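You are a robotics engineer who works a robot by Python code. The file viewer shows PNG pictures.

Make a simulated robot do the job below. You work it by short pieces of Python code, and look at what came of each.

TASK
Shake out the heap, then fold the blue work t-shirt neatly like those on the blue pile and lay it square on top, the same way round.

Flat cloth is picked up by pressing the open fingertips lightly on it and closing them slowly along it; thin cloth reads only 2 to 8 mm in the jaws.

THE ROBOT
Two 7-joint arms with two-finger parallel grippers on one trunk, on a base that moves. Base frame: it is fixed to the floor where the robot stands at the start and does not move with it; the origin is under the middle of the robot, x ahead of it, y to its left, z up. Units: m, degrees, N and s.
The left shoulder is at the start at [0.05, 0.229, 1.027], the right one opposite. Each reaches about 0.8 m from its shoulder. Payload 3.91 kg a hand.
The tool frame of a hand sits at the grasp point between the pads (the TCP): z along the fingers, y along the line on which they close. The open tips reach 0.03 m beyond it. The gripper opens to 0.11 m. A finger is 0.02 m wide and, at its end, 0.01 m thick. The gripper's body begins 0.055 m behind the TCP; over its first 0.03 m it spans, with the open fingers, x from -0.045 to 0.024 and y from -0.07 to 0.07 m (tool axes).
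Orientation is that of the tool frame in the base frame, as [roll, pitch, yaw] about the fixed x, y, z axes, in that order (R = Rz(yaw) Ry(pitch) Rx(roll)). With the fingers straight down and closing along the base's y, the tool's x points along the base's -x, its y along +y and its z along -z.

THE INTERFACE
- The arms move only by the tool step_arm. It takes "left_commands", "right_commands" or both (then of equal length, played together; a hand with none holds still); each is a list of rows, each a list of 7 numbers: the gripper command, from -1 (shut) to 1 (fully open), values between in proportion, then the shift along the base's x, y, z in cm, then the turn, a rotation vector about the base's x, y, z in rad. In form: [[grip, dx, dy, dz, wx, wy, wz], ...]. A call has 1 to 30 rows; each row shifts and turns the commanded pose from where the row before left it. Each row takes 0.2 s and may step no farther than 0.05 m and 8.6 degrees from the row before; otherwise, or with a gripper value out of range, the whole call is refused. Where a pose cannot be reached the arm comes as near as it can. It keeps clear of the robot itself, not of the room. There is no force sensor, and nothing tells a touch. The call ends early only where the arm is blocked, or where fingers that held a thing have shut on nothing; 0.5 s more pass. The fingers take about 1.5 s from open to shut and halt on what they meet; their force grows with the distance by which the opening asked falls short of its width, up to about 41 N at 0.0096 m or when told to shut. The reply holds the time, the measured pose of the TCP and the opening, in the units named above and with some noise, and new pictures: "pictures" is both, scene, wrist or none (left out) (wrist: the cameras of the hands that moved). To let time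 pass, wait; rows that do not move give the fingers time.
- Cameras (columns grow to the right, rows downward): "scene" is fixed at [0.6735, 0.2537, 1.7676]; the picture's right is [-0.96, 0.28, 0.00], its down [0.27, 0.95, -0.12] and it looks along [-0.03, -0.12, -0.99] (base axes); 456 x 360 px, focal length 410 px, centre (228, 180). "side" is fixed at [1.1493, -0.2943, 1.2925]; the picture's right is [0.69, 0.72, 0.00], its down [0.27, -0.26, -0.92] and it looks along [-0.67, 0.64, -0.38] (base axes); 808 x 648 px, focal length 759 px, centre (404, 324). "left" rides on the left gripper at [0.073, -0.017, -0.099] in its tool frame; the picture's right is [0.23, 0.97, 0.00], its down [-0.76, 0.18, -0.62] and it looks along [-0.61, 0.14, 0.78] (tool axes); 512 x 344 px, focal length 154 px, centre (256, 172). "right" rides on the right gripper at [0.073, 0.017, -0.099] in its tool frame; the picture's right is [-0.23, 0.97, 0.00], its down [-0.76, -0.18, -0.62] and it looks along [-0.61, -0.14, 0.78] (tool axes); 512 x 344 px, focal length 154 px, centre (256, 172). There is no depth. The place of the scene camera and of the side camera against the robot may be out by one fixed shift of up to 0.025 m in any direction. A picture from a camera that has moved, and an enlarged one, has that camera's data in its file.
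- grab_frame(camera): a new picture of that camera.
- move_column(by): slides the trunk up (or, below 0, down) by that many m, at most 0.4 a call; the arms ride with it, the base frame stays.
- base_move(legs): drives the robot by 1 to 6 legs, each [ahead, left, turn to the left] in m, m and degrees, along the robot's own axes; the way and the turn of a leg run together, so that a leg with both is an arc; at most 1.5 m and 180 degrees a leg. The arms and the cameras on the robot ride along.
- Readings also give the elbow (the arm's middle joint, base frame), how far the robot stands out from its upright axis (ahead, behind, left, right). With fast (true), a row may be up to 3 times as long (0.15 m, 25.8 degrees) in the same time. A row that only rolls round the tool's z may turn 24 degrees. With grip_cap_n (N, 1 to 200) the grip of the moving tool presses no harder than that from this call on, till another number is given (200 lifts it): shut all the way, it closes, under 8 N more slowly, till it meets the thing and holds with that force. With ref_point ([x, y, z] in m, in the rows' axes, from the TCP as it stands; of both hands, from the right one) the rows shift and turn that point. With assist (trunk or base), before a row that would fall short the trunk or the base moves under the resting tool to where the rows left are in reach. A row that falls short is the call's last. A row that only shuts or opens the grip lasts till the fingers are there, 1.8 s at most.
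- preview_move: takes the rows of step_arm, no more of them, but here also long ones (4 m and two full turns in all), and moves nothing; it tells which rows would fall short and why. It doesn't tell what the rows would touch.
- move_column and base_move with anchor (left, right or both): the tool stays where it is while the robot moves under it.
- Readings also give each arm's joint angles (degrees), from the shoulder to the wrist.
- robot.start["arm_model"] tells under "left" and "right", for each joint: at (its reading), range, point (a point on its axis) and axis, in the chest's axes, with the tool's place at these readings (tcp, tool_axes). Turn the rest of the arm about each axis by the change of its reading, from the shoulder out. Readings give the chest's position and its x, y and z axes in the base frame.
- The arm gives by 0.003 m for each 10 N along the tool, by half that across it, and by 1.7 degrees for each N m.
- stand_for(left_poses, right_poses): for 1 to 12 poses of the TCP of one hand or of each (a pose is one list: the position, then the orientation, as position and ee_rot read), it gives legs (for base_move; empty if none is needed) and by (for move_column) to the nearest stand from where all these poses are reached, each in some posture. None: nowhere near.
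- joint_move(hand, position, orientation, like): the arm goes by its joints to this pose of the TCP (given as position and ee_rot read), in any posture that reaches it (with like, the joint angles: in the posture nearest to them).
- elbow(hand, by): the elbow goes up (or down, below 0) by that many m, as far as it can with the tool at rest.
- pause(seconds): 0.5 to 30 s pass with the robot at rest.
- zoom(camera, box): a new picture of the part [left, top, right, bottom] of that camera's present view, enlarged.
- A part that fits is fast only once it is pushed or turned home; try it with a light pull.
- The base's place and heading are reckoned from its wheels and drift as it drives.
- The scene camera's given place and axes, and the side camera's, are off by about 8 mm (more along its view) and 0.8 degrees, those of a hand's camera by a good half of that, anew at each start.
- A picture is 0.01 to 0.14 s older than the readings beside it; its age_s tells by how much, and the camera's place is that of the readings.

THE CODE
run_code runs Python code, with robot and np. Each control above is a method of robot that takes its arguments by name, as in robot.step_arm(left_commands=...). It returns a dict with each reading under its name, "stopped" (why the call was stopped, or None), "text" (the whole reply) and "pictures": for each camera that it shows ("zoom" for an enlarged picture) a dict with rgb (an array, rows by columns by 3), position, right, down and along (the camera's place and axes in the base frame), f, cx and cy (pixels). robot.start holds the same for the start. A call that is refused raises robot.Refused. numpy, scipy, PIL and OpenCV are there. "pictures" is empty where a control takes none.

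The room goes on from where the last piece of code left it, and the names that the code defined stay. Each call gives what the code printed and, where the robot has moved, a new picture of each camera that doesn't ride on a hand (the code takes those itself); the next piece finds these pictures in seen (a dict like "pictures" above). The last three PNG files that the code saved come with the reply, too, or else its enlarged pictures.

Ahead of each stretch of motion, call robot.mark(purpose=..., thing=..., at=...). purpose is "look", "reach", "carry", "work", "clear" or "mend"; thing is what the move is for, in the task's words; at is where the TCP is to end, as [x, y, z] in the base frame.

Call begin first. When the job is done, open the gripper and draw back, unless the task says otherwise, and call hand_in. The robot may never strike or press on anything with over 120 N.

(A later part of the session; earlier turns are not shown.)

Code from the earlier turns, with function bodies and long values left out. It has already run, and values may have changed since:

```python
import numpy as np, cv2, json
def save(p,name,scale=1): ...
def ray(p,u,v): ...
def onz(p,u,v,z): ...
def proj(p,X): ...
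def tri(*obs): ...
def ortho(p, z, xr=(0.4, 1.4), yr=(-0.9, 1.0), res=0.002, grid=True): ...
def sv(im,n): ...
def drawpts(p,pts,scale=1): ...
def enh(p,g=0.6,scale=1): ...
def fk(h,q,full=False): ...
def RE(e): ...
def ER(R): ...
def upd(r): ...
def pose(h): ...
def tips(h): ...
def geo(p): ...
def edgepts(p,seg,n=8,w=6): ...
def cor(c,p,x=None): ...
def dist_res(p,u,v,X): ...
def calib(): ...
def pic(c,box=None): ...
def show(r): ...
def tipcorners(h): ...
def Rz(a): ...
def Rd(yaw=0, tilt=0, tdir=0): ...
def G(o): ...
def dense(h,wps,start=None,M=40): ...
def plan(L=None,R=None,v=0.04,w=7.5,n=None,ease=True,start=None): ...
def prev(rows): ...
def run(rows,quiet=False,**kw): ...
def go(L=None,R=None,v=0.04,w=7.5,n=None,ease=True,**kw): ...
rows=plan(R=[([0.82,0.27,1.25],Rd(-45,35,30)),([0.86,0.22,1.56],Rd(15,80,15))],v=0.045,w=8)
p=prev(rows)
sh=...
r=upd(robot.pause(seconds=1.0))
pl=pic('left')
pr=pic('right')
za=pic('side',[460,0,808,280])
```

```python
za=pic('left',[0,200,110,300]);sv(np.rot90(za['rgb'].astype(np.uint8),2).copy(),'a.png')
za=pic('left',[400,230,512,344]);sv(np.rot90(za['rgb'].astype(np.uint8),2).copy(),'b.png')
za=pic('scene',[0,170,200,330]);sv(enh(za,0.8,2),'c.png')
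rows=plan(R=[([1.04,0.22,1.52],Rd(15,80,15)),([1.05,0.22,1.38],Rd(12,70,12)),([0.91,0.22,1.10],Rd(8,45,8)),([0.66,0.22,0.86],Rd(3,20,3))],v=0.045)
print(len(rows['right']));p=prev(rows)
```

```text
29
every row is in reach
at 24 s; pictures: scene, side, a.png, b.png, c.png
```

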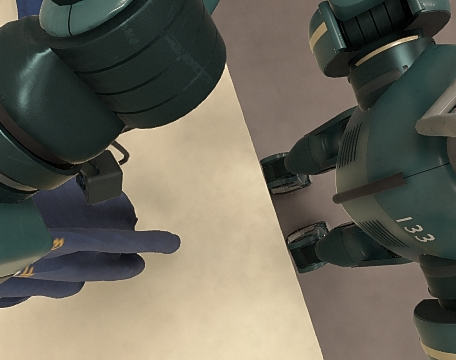

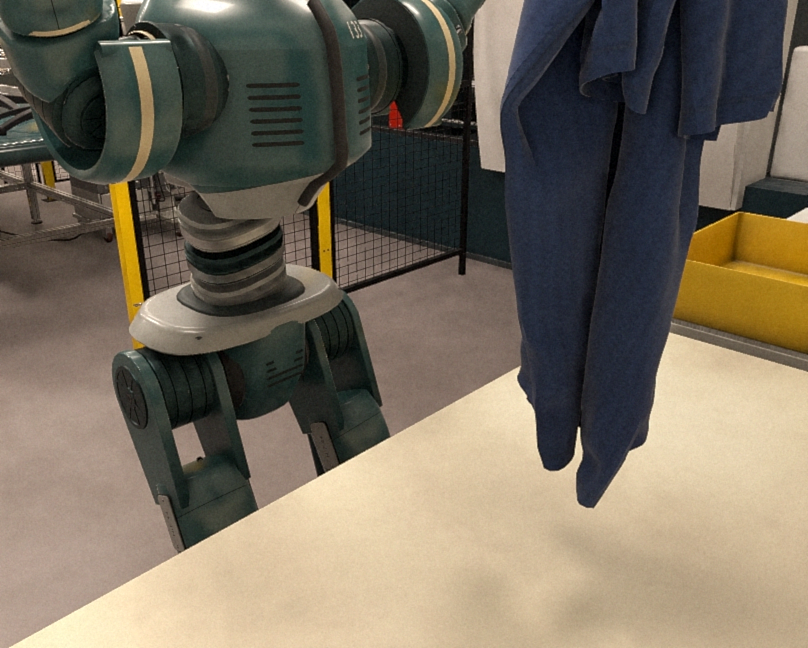

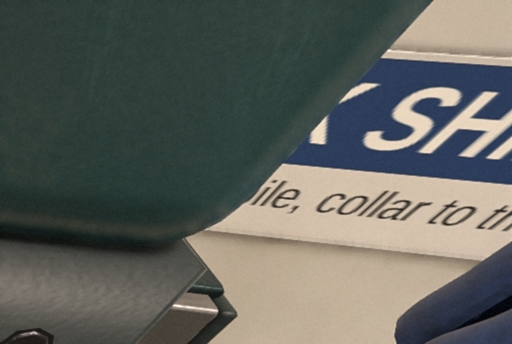

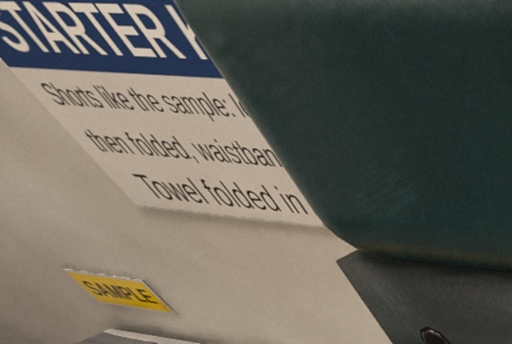

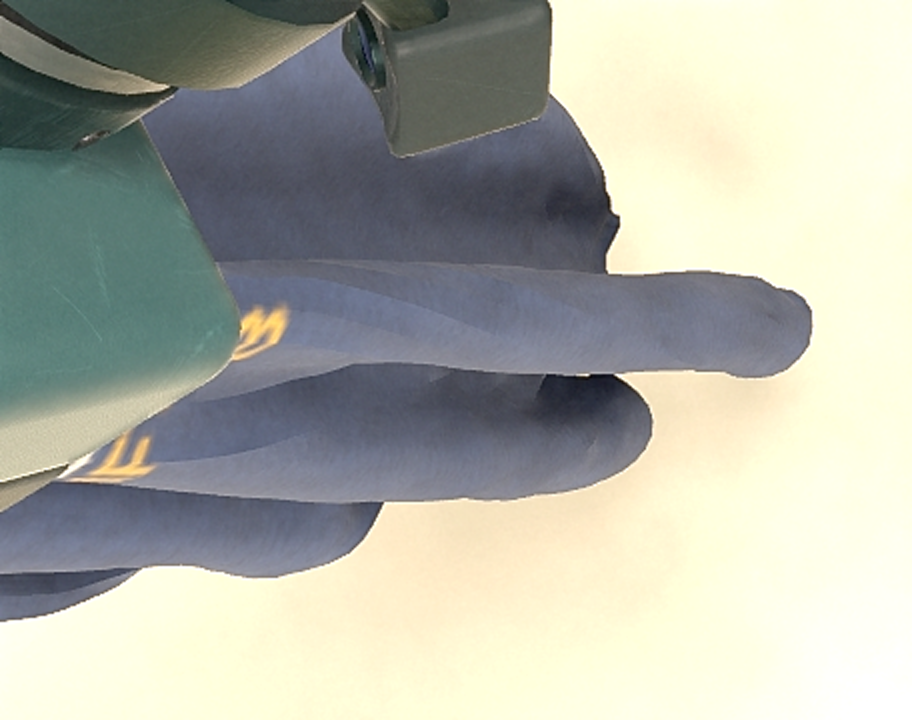

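```python
robot.mark(purpose='work',thing='blue work t-shirt: lay it out to get at the shoulders',at=[0.66,0.24,0.86])
rows=plan(R=[([1.04,0.21,1.52],Rd(22,80,22)),([1.05,0.21,1.38],Rd(22,70,22)),([0.91,0.225,1.10],Rd(15,45,15)),([0.66,0.24,0.86],Rd(5,20,5))],v=0.045)
p=prev(rows)
if 'every row' in p['text']: r=run(rows)
za=pic('side',[330,330,808,648]);sv(enh(za,0.8,1.4),'a.png')
save(pic('left'),'b.png',2)
```

```text
every row is in reach
stopped: None | t 30.0
left [0.6568, 0.6216, 1.3217] [179.8, 0.4, -176.7] open 0.11 q [-3.5, 130.5, 27.6, 97.2, 133.8, -102.0, 23.8] elb [0.379, 0.7091, 1.434]
right [0.6598, 0.2401, 0.8603] [-180.0, 20.2, -175.2] open 0.0077 q [90.1, 7.3, -129.6, 117.1, -130.8, 65.5, -55.4] elb [0.6968, 0.0142, 1.215]
base [0.3228, 0.2478, 3.2] chest [0.3243, 0.2466, 1.227]
at 31 s; pictures: scene, side, a.png, b.png
```

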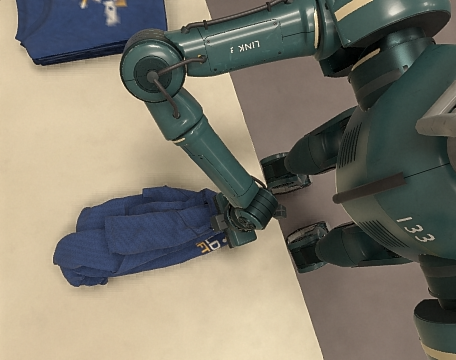

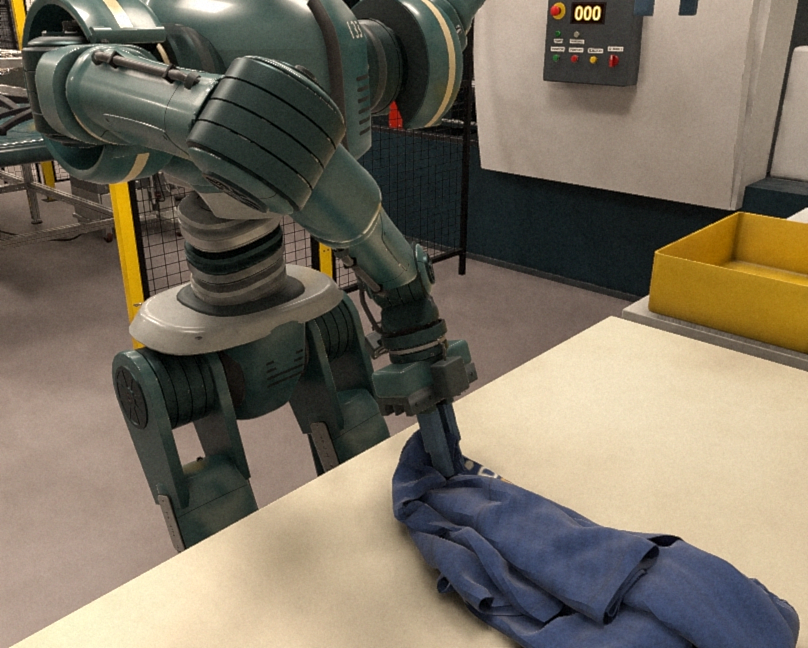

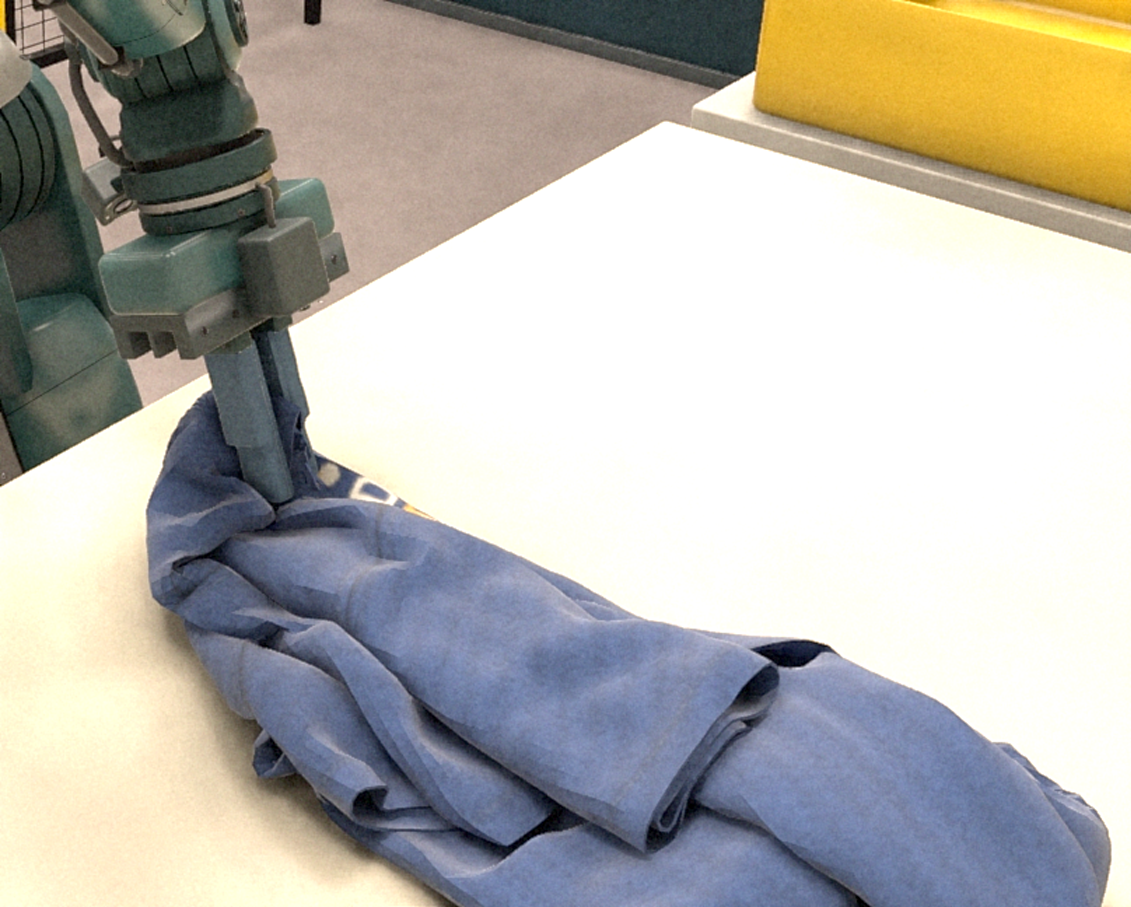

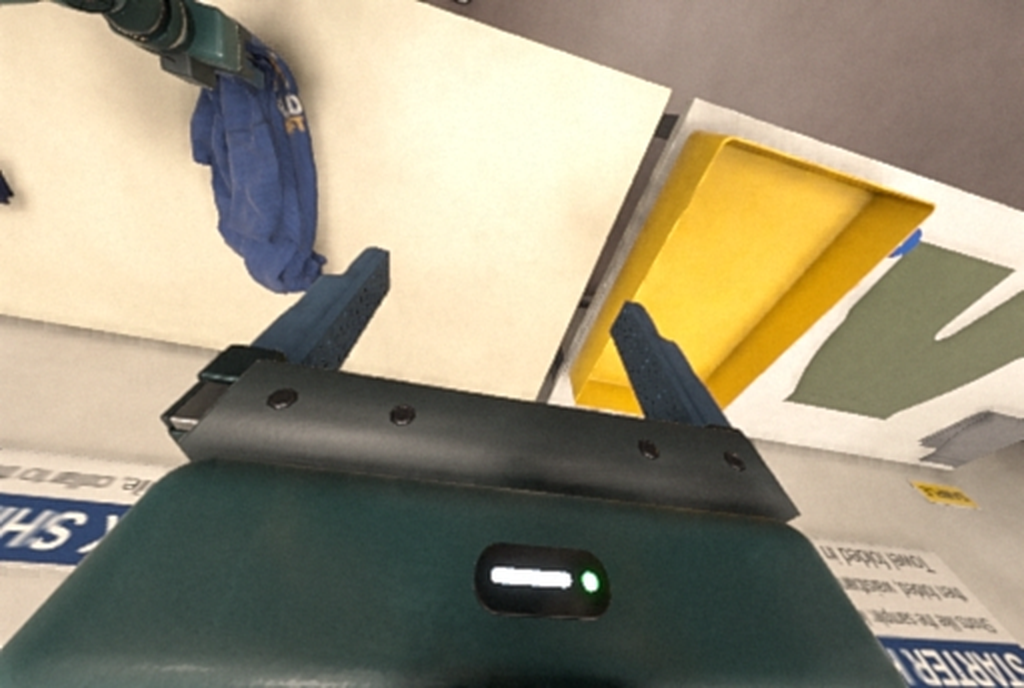

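```python
def enh2(p,scale=1,lo=1,hi=99.5):
    im=np.asarray(p['rgb']).astype(np.float32)
    m=(im[...,2]>im[...,0]*1.15)
    g=im.mean(-1);a,b=np.percentile(g[m],[lo,hi])
    im=cv2.GaussianBlur(im,(0,0),0.7)
    im=np.clip((im-a*0.7)/(b*1.35-a*0.7),0,1)**0.85
    im=(im*255).astype(np.uint8)
    if scale!=1: im=cv2.resize(im,None,fx=scale,fy=scale,interpolation=cv2.INTER_CUBIC)
    return im
def avg(c,box,n=3):
    ps=[pic(c,box) for i in range(n)];p=dict(ps[0]);p['rgb']=np.mean([q['rgb'] for q in ps],0);return p
za=avg('side',[385,450,680,648]);sv(enh2(za,1.6),'a.png')
zb=avg('scene',[95,175,235,285]);sv(enh2(zb,2.6),'b.png')
zc=avg('left',[85,10,175,130]);sv(enh2(zc,2.6),'c.png')
```

```text
at 36 s; pictures: a.png, b.png, c.png
```

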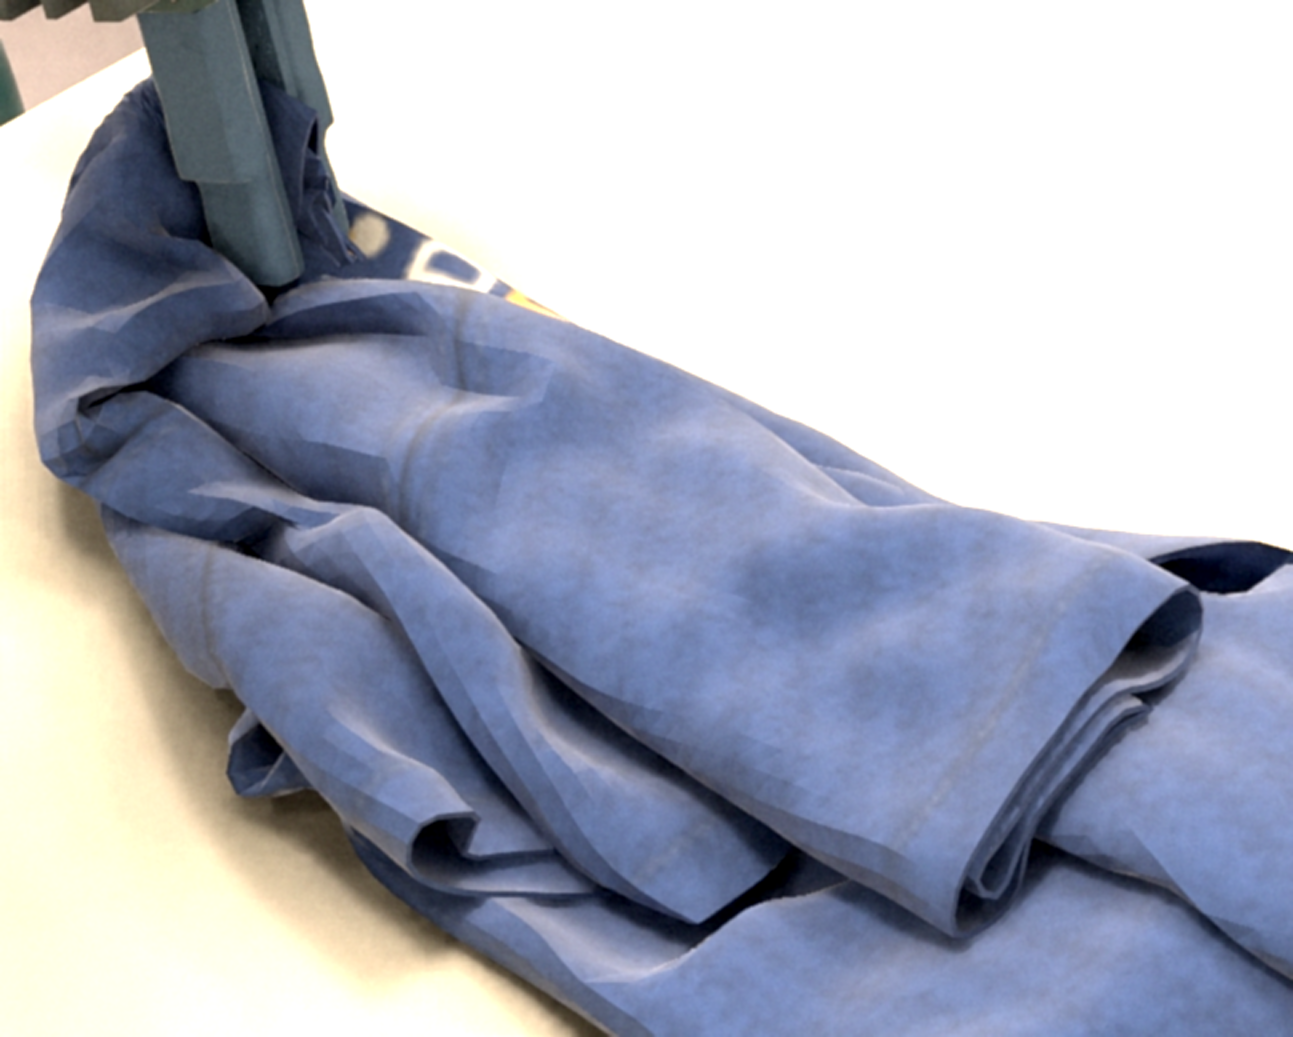

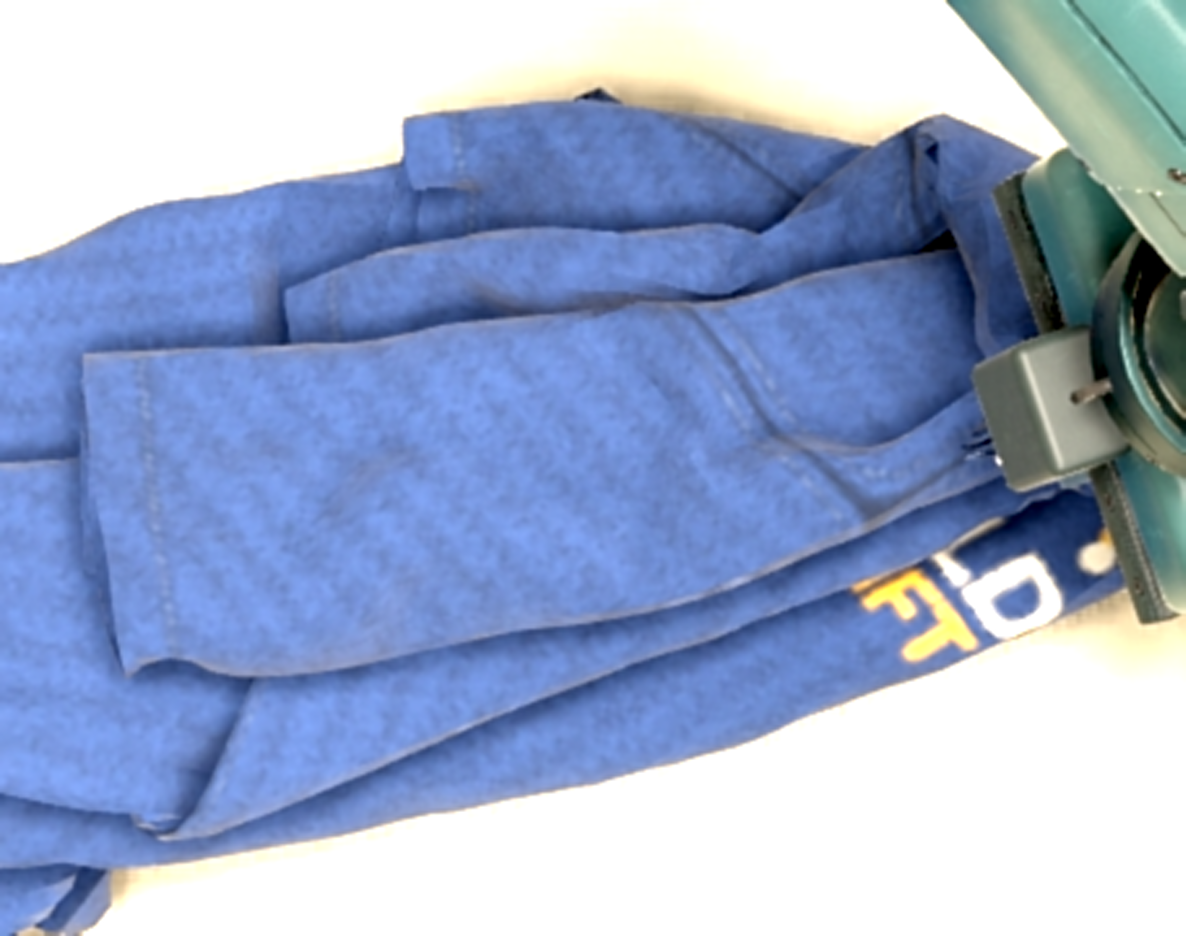

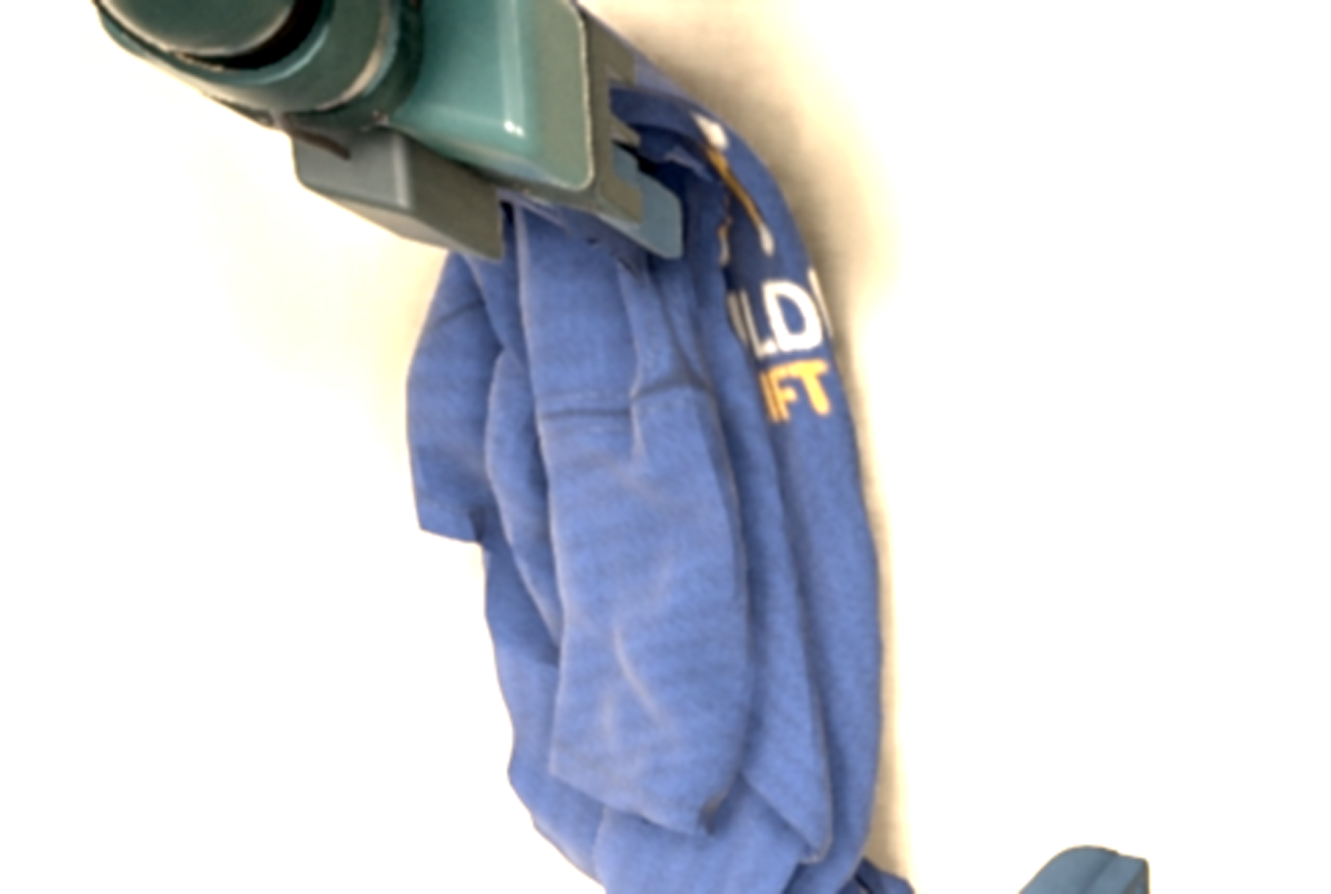

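```python
A=lambda u,v:(za,u/1.6,v/1.6);B=lambda u,v:(zb,u/2.6,v/2.6);C=lambda u,v:(zc,u/2.6,v/2.6)
print('B shoulder',tri(A(470,293),B(865,525),C(705,392)))
print('B seam mid',tri(A(462,397),B(778,437),C(632,405)))
print('B seam -y',tri(A(405,520),B(690,310),C(540,413)))
print('B cuff +y',tri(A(1190,590),B(128,675),C(708,835)))
print('B cuff -y',tri(A(955,935),B(85,355),C(552,778)))
print('A cuff ridge',tri(A(700,920),B(287,290)))
print('A ridge',tri(A(370,510),B(745,230)))
print('A seam',tri(A(70,460),B(918,130)))
print('A cuff low',tri(A(420,830),B(405,120)))
z1=avg('side',[385,470,520,578]);sv(enh2(z1,1.5),'a.png')
z2=avg('scene',[170,182,246,242]);sv(enh2(z2,2.6),'b.png')
save(pic('right'),'c.png',2)
```

```text
B shoulder (array([0.7253, 0.2557, 0.8392]), [0.0011, 0.0026, 0.0016])
B seam mid (array([0.7425, 0.2263, 0.8346]), [0.0031, 0.0031, 0.0057])
B seam -y (array([0.7579, 0.1869, 0.8304]), [0.0042, 0.0032, 0.0066])
B cuff +y (array([0.9138, 0.2425, 0.8673]), [0.0015, 0.0033, 0.0039])
B cuff -y (array([0.9167, 0.1574, 0.8406]), [0.0024, 0.0039, 0.0037])
A cuff ridge (array([0.8663, 0.1546, 0.8089]), [0.0002, 0.0002])
A ridge (array([0.7468, 0.1789, 0.8291]), [0.0095, 0.0095])
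A seam (array([0.6876, 0.1576, 0.8216]), [0.0005, 0.0005])
A cuff low (array([0.8221, 0.1203, 0.8246]), [0.0009, 0.0009])
at 38 s; pictures: a.png, b.png, c.png
```

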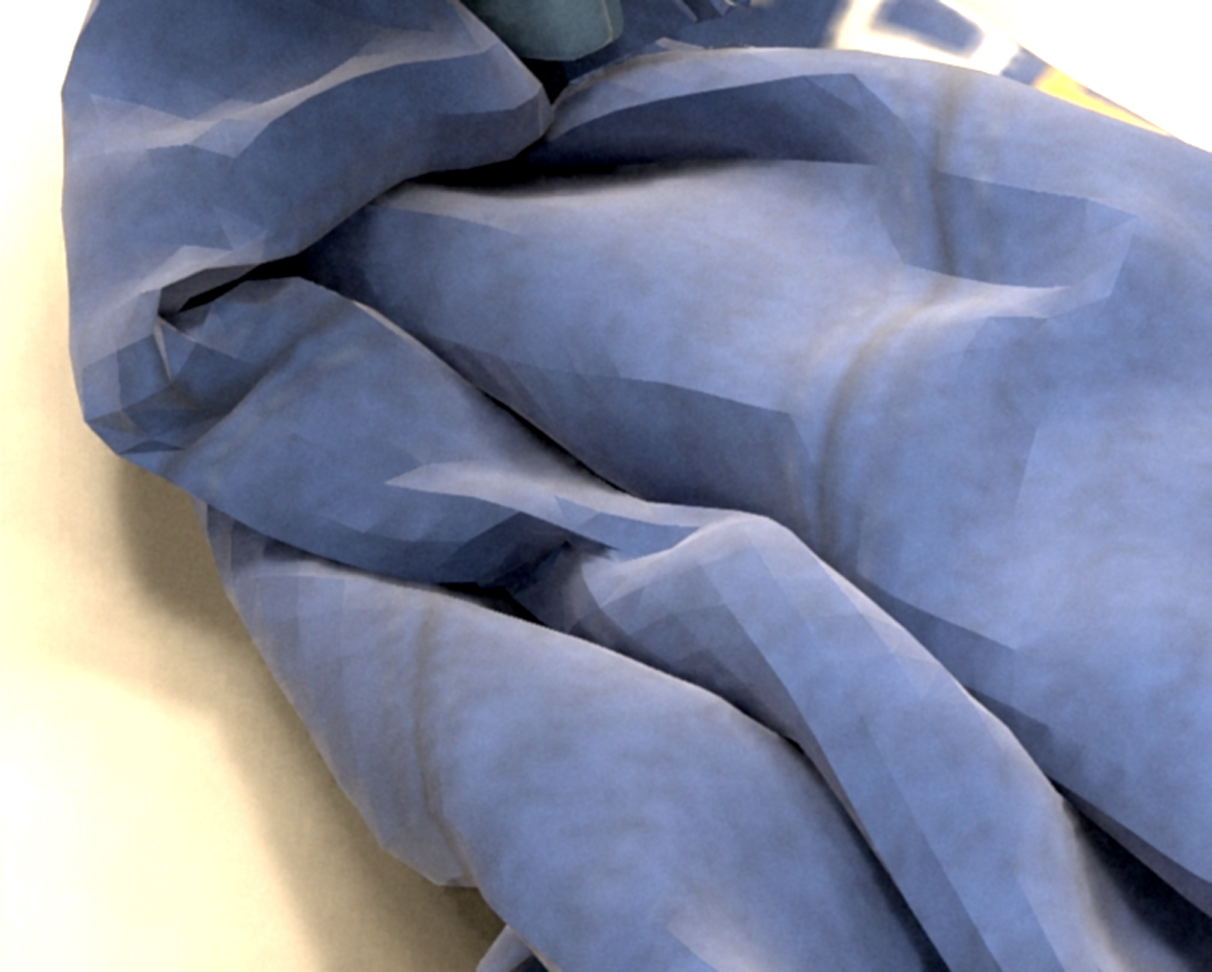

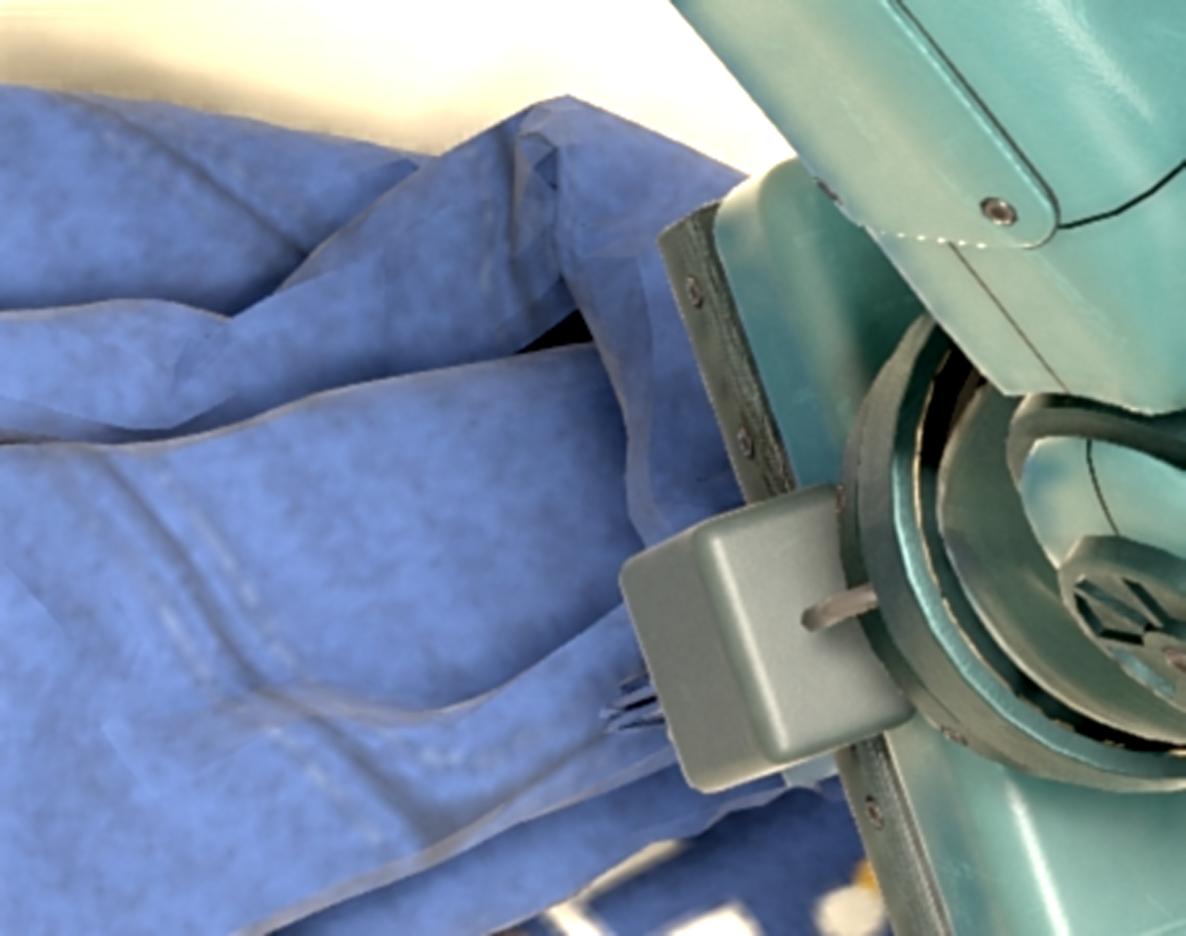

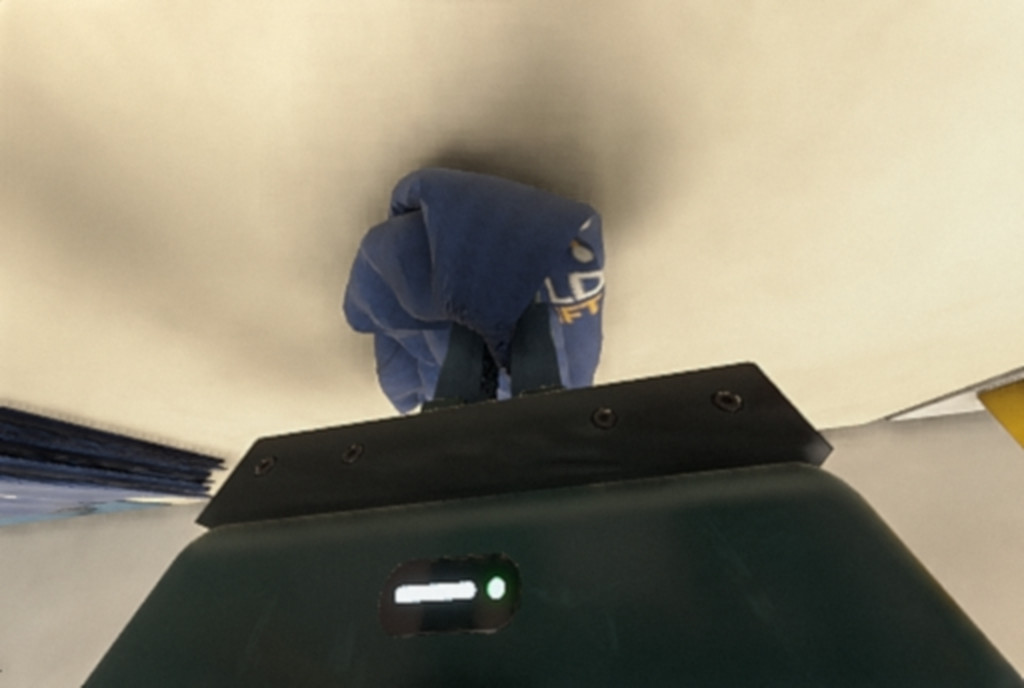

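```python
robot.mark(purpose='clear',thing='collar of the blue work t-shirt',at=[0.605,0.24,0.85])
rows=plan(R=[([0.605,0.24,0.85],Rd(5,5,5),-1)],v=0.025)
rows['right']+=[[G(0.05),0,0,0,0,0,0]]
r=run(rows,quiet=True)
robot.mark(purpose='reach',thing='shoulders of the blue work t-shirt',at=[0.745,0.27,0.94])
rows=plan(L=[([0.67,0.56,1.24],Rd(3),G(0.09)),([0.73,0.36,1.02],Rd(0),G(0.06)),([0.745,0.28,0.95],Rd(0),G(0.05))],
          R=[([0.61,0.23,0.94],Rd(3)),([0.66,0.08,0.98],Rd(3)),([0.68,0.04,0.97],Rd(3))],v=0.045)
p=prev(rows)
if 'every row' in p['text']: r=run(rows)
zl=pic('left');sv(enh2(zl,2.4),'a.png');zr=pic('right');sv(enh2(zr,2.4),'b.png')
za=pic('side',[330,400,680,648]);sv(enh2(za,1.5),'c.png')
```

```text
left hand would fall short: row 10, 11, 12, 13 (row 10: joint 1, 2 at its end (1 is at the shoulder); short by 0.038 m and 0.0 degrees; another posture of the arm reaches the last pose; with assist the robot looks for a place from which the rows are in reach)
at 41 s; pictures: scene, side, a.png, b.png, c.png
```

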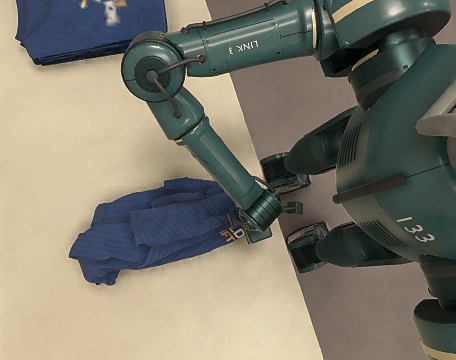

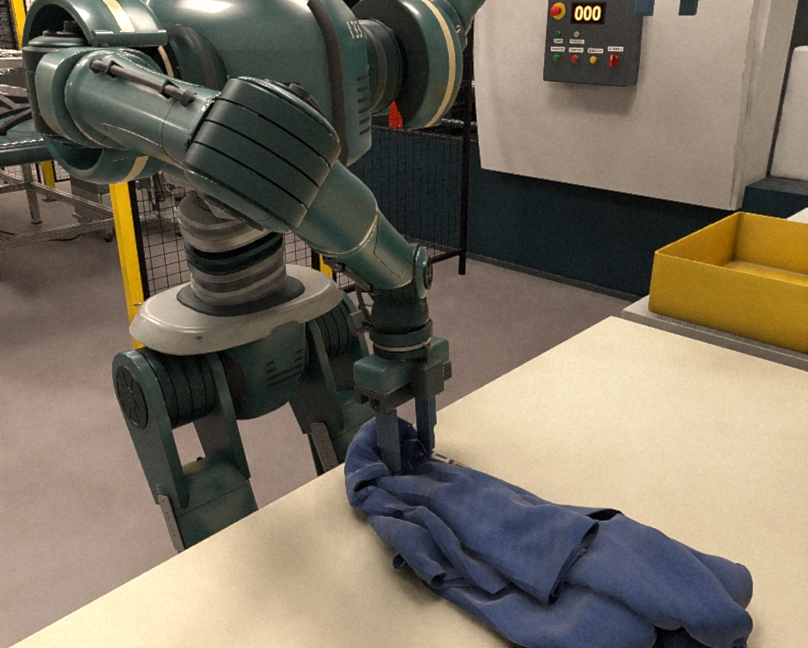

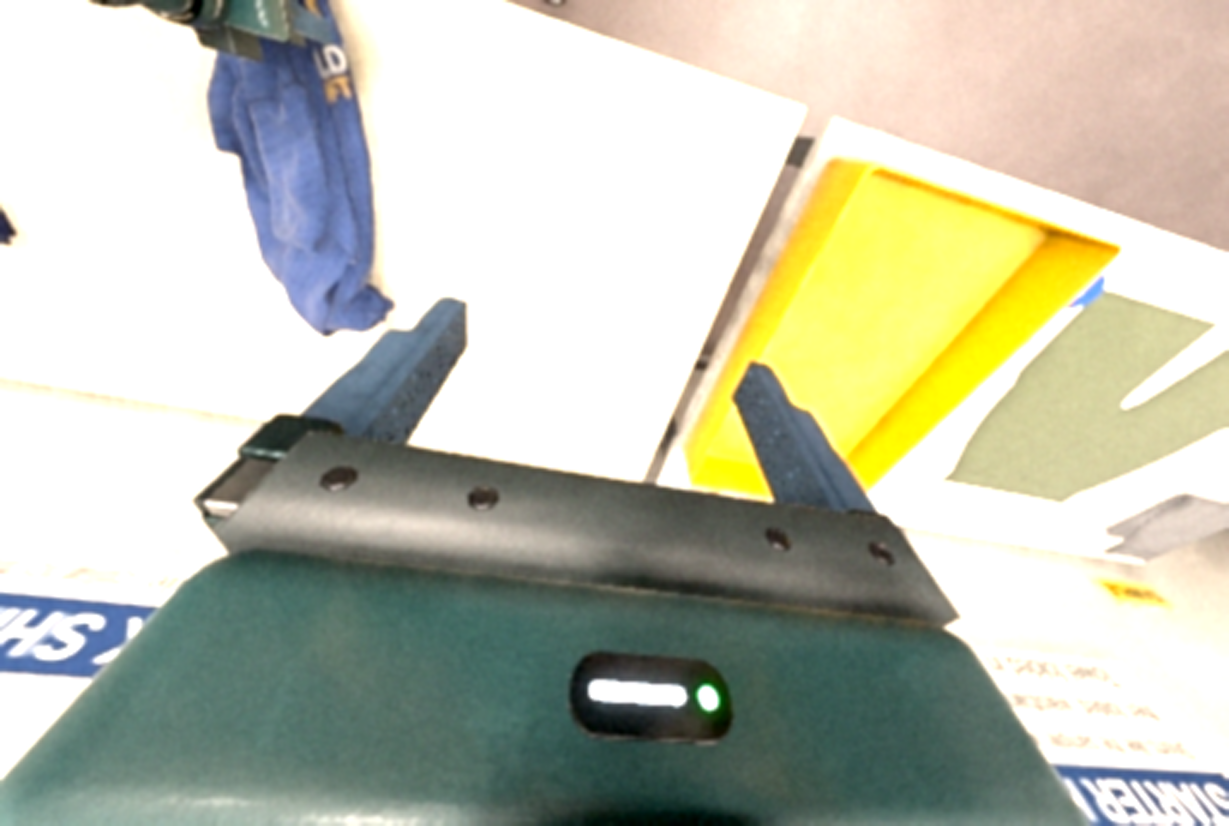

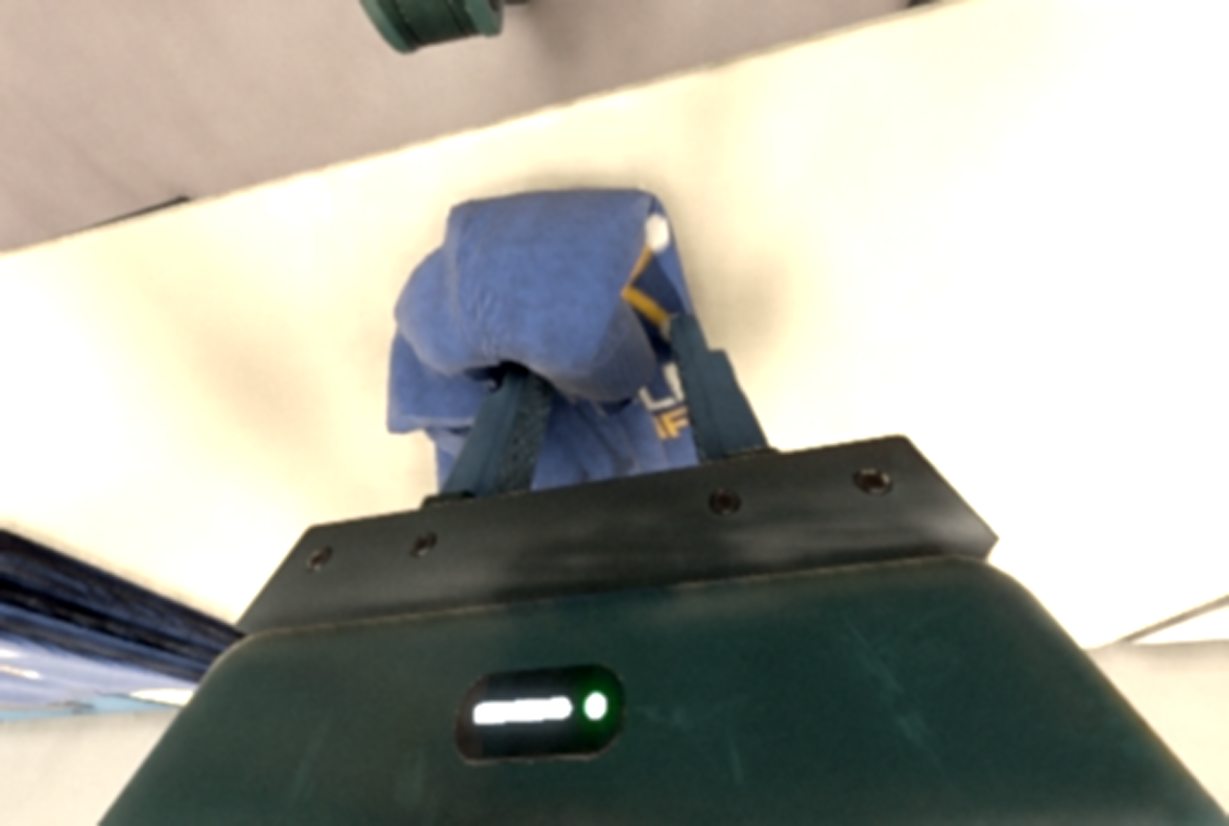

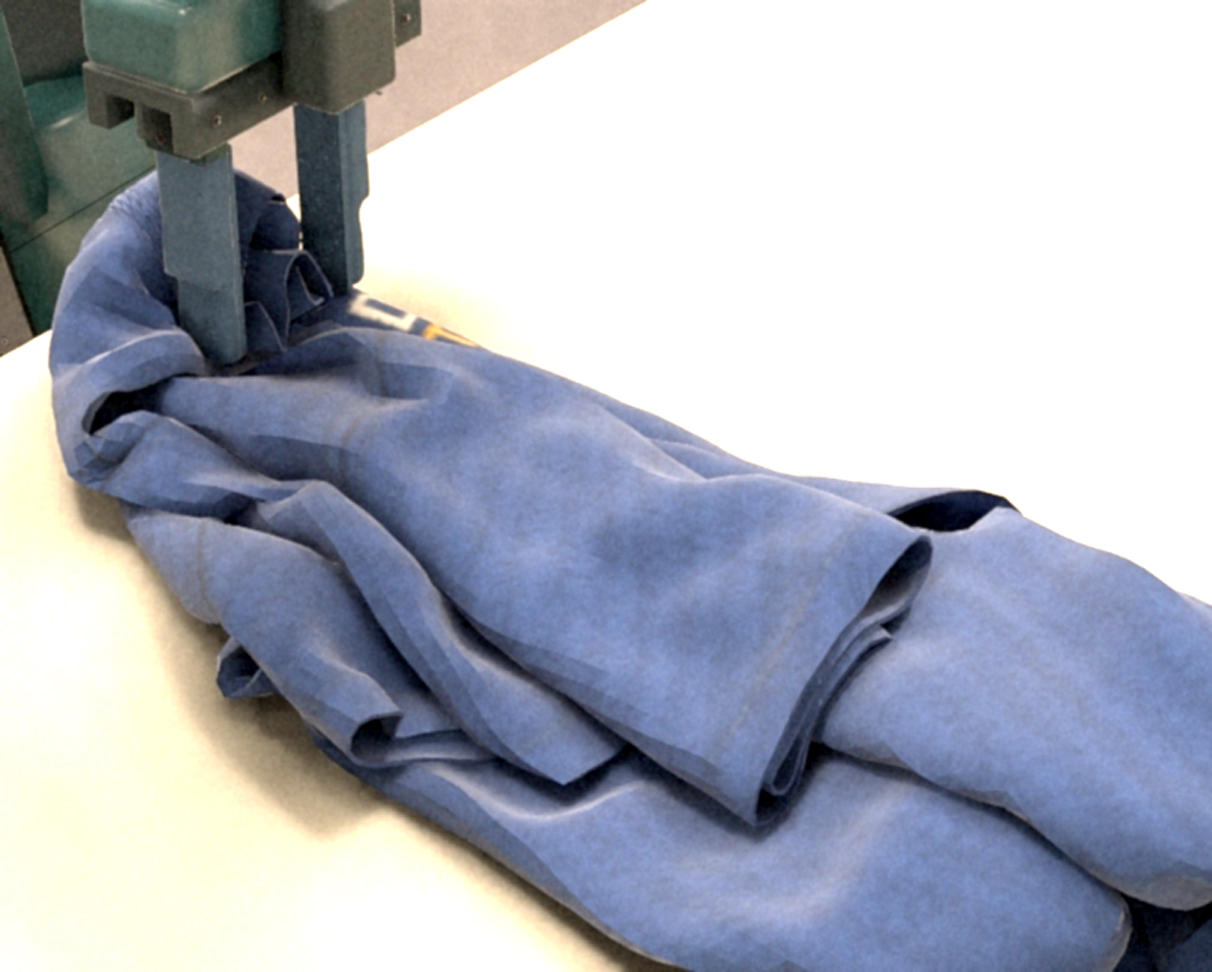

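```python
robot.mark(purpose='reach',thing='right-hand shoulder of the blue work t-shirt',at=[0.66,0.06,0.97])
r=go(R=[([0.615,0.235,0.93],Rd(3)),([0.65,0.12,0.97],Rd(3)),([0.66,0.05,0.97],Rd(3))],v=0.045)
za=avg('side',[330,410,560,600]);sv(enh2(za,1.6),'a.png')
zb=avg('scene',[140,160,266,260]);sv(enh2(zb,2.6),'b.png')
zr=avg('right',[250,20,420,170]);sv(enh2(zr,2.6),'c.png')
zc=avg('left',[85,0,175,100])
```

```text
stopped: None | t 43.1
left [0.6566, 0.6216, 1.3219] [179.8, 0.4, -176.8] open 0.11 q [-3.5, 130.6, 27.7, 97.0, 133.9, -102.2, 23.7] elb [0.379, 0.7091, 1.4331]
right [0.6596, 0.0496, 0.9704] [-180.0, -0.2, -176.8] open 0.0496 q [108.7, 56.1, -126.1, 132.4, -95.9, 68.1, -105.9] elb [0.5801, -0.217, 1.274]
base [0.3228, 0.2478, 3.2] chest [0.324, 0.2468, 1.2257]
at 43 s; pictures: scene, side, a.png, b.png, c.png
```

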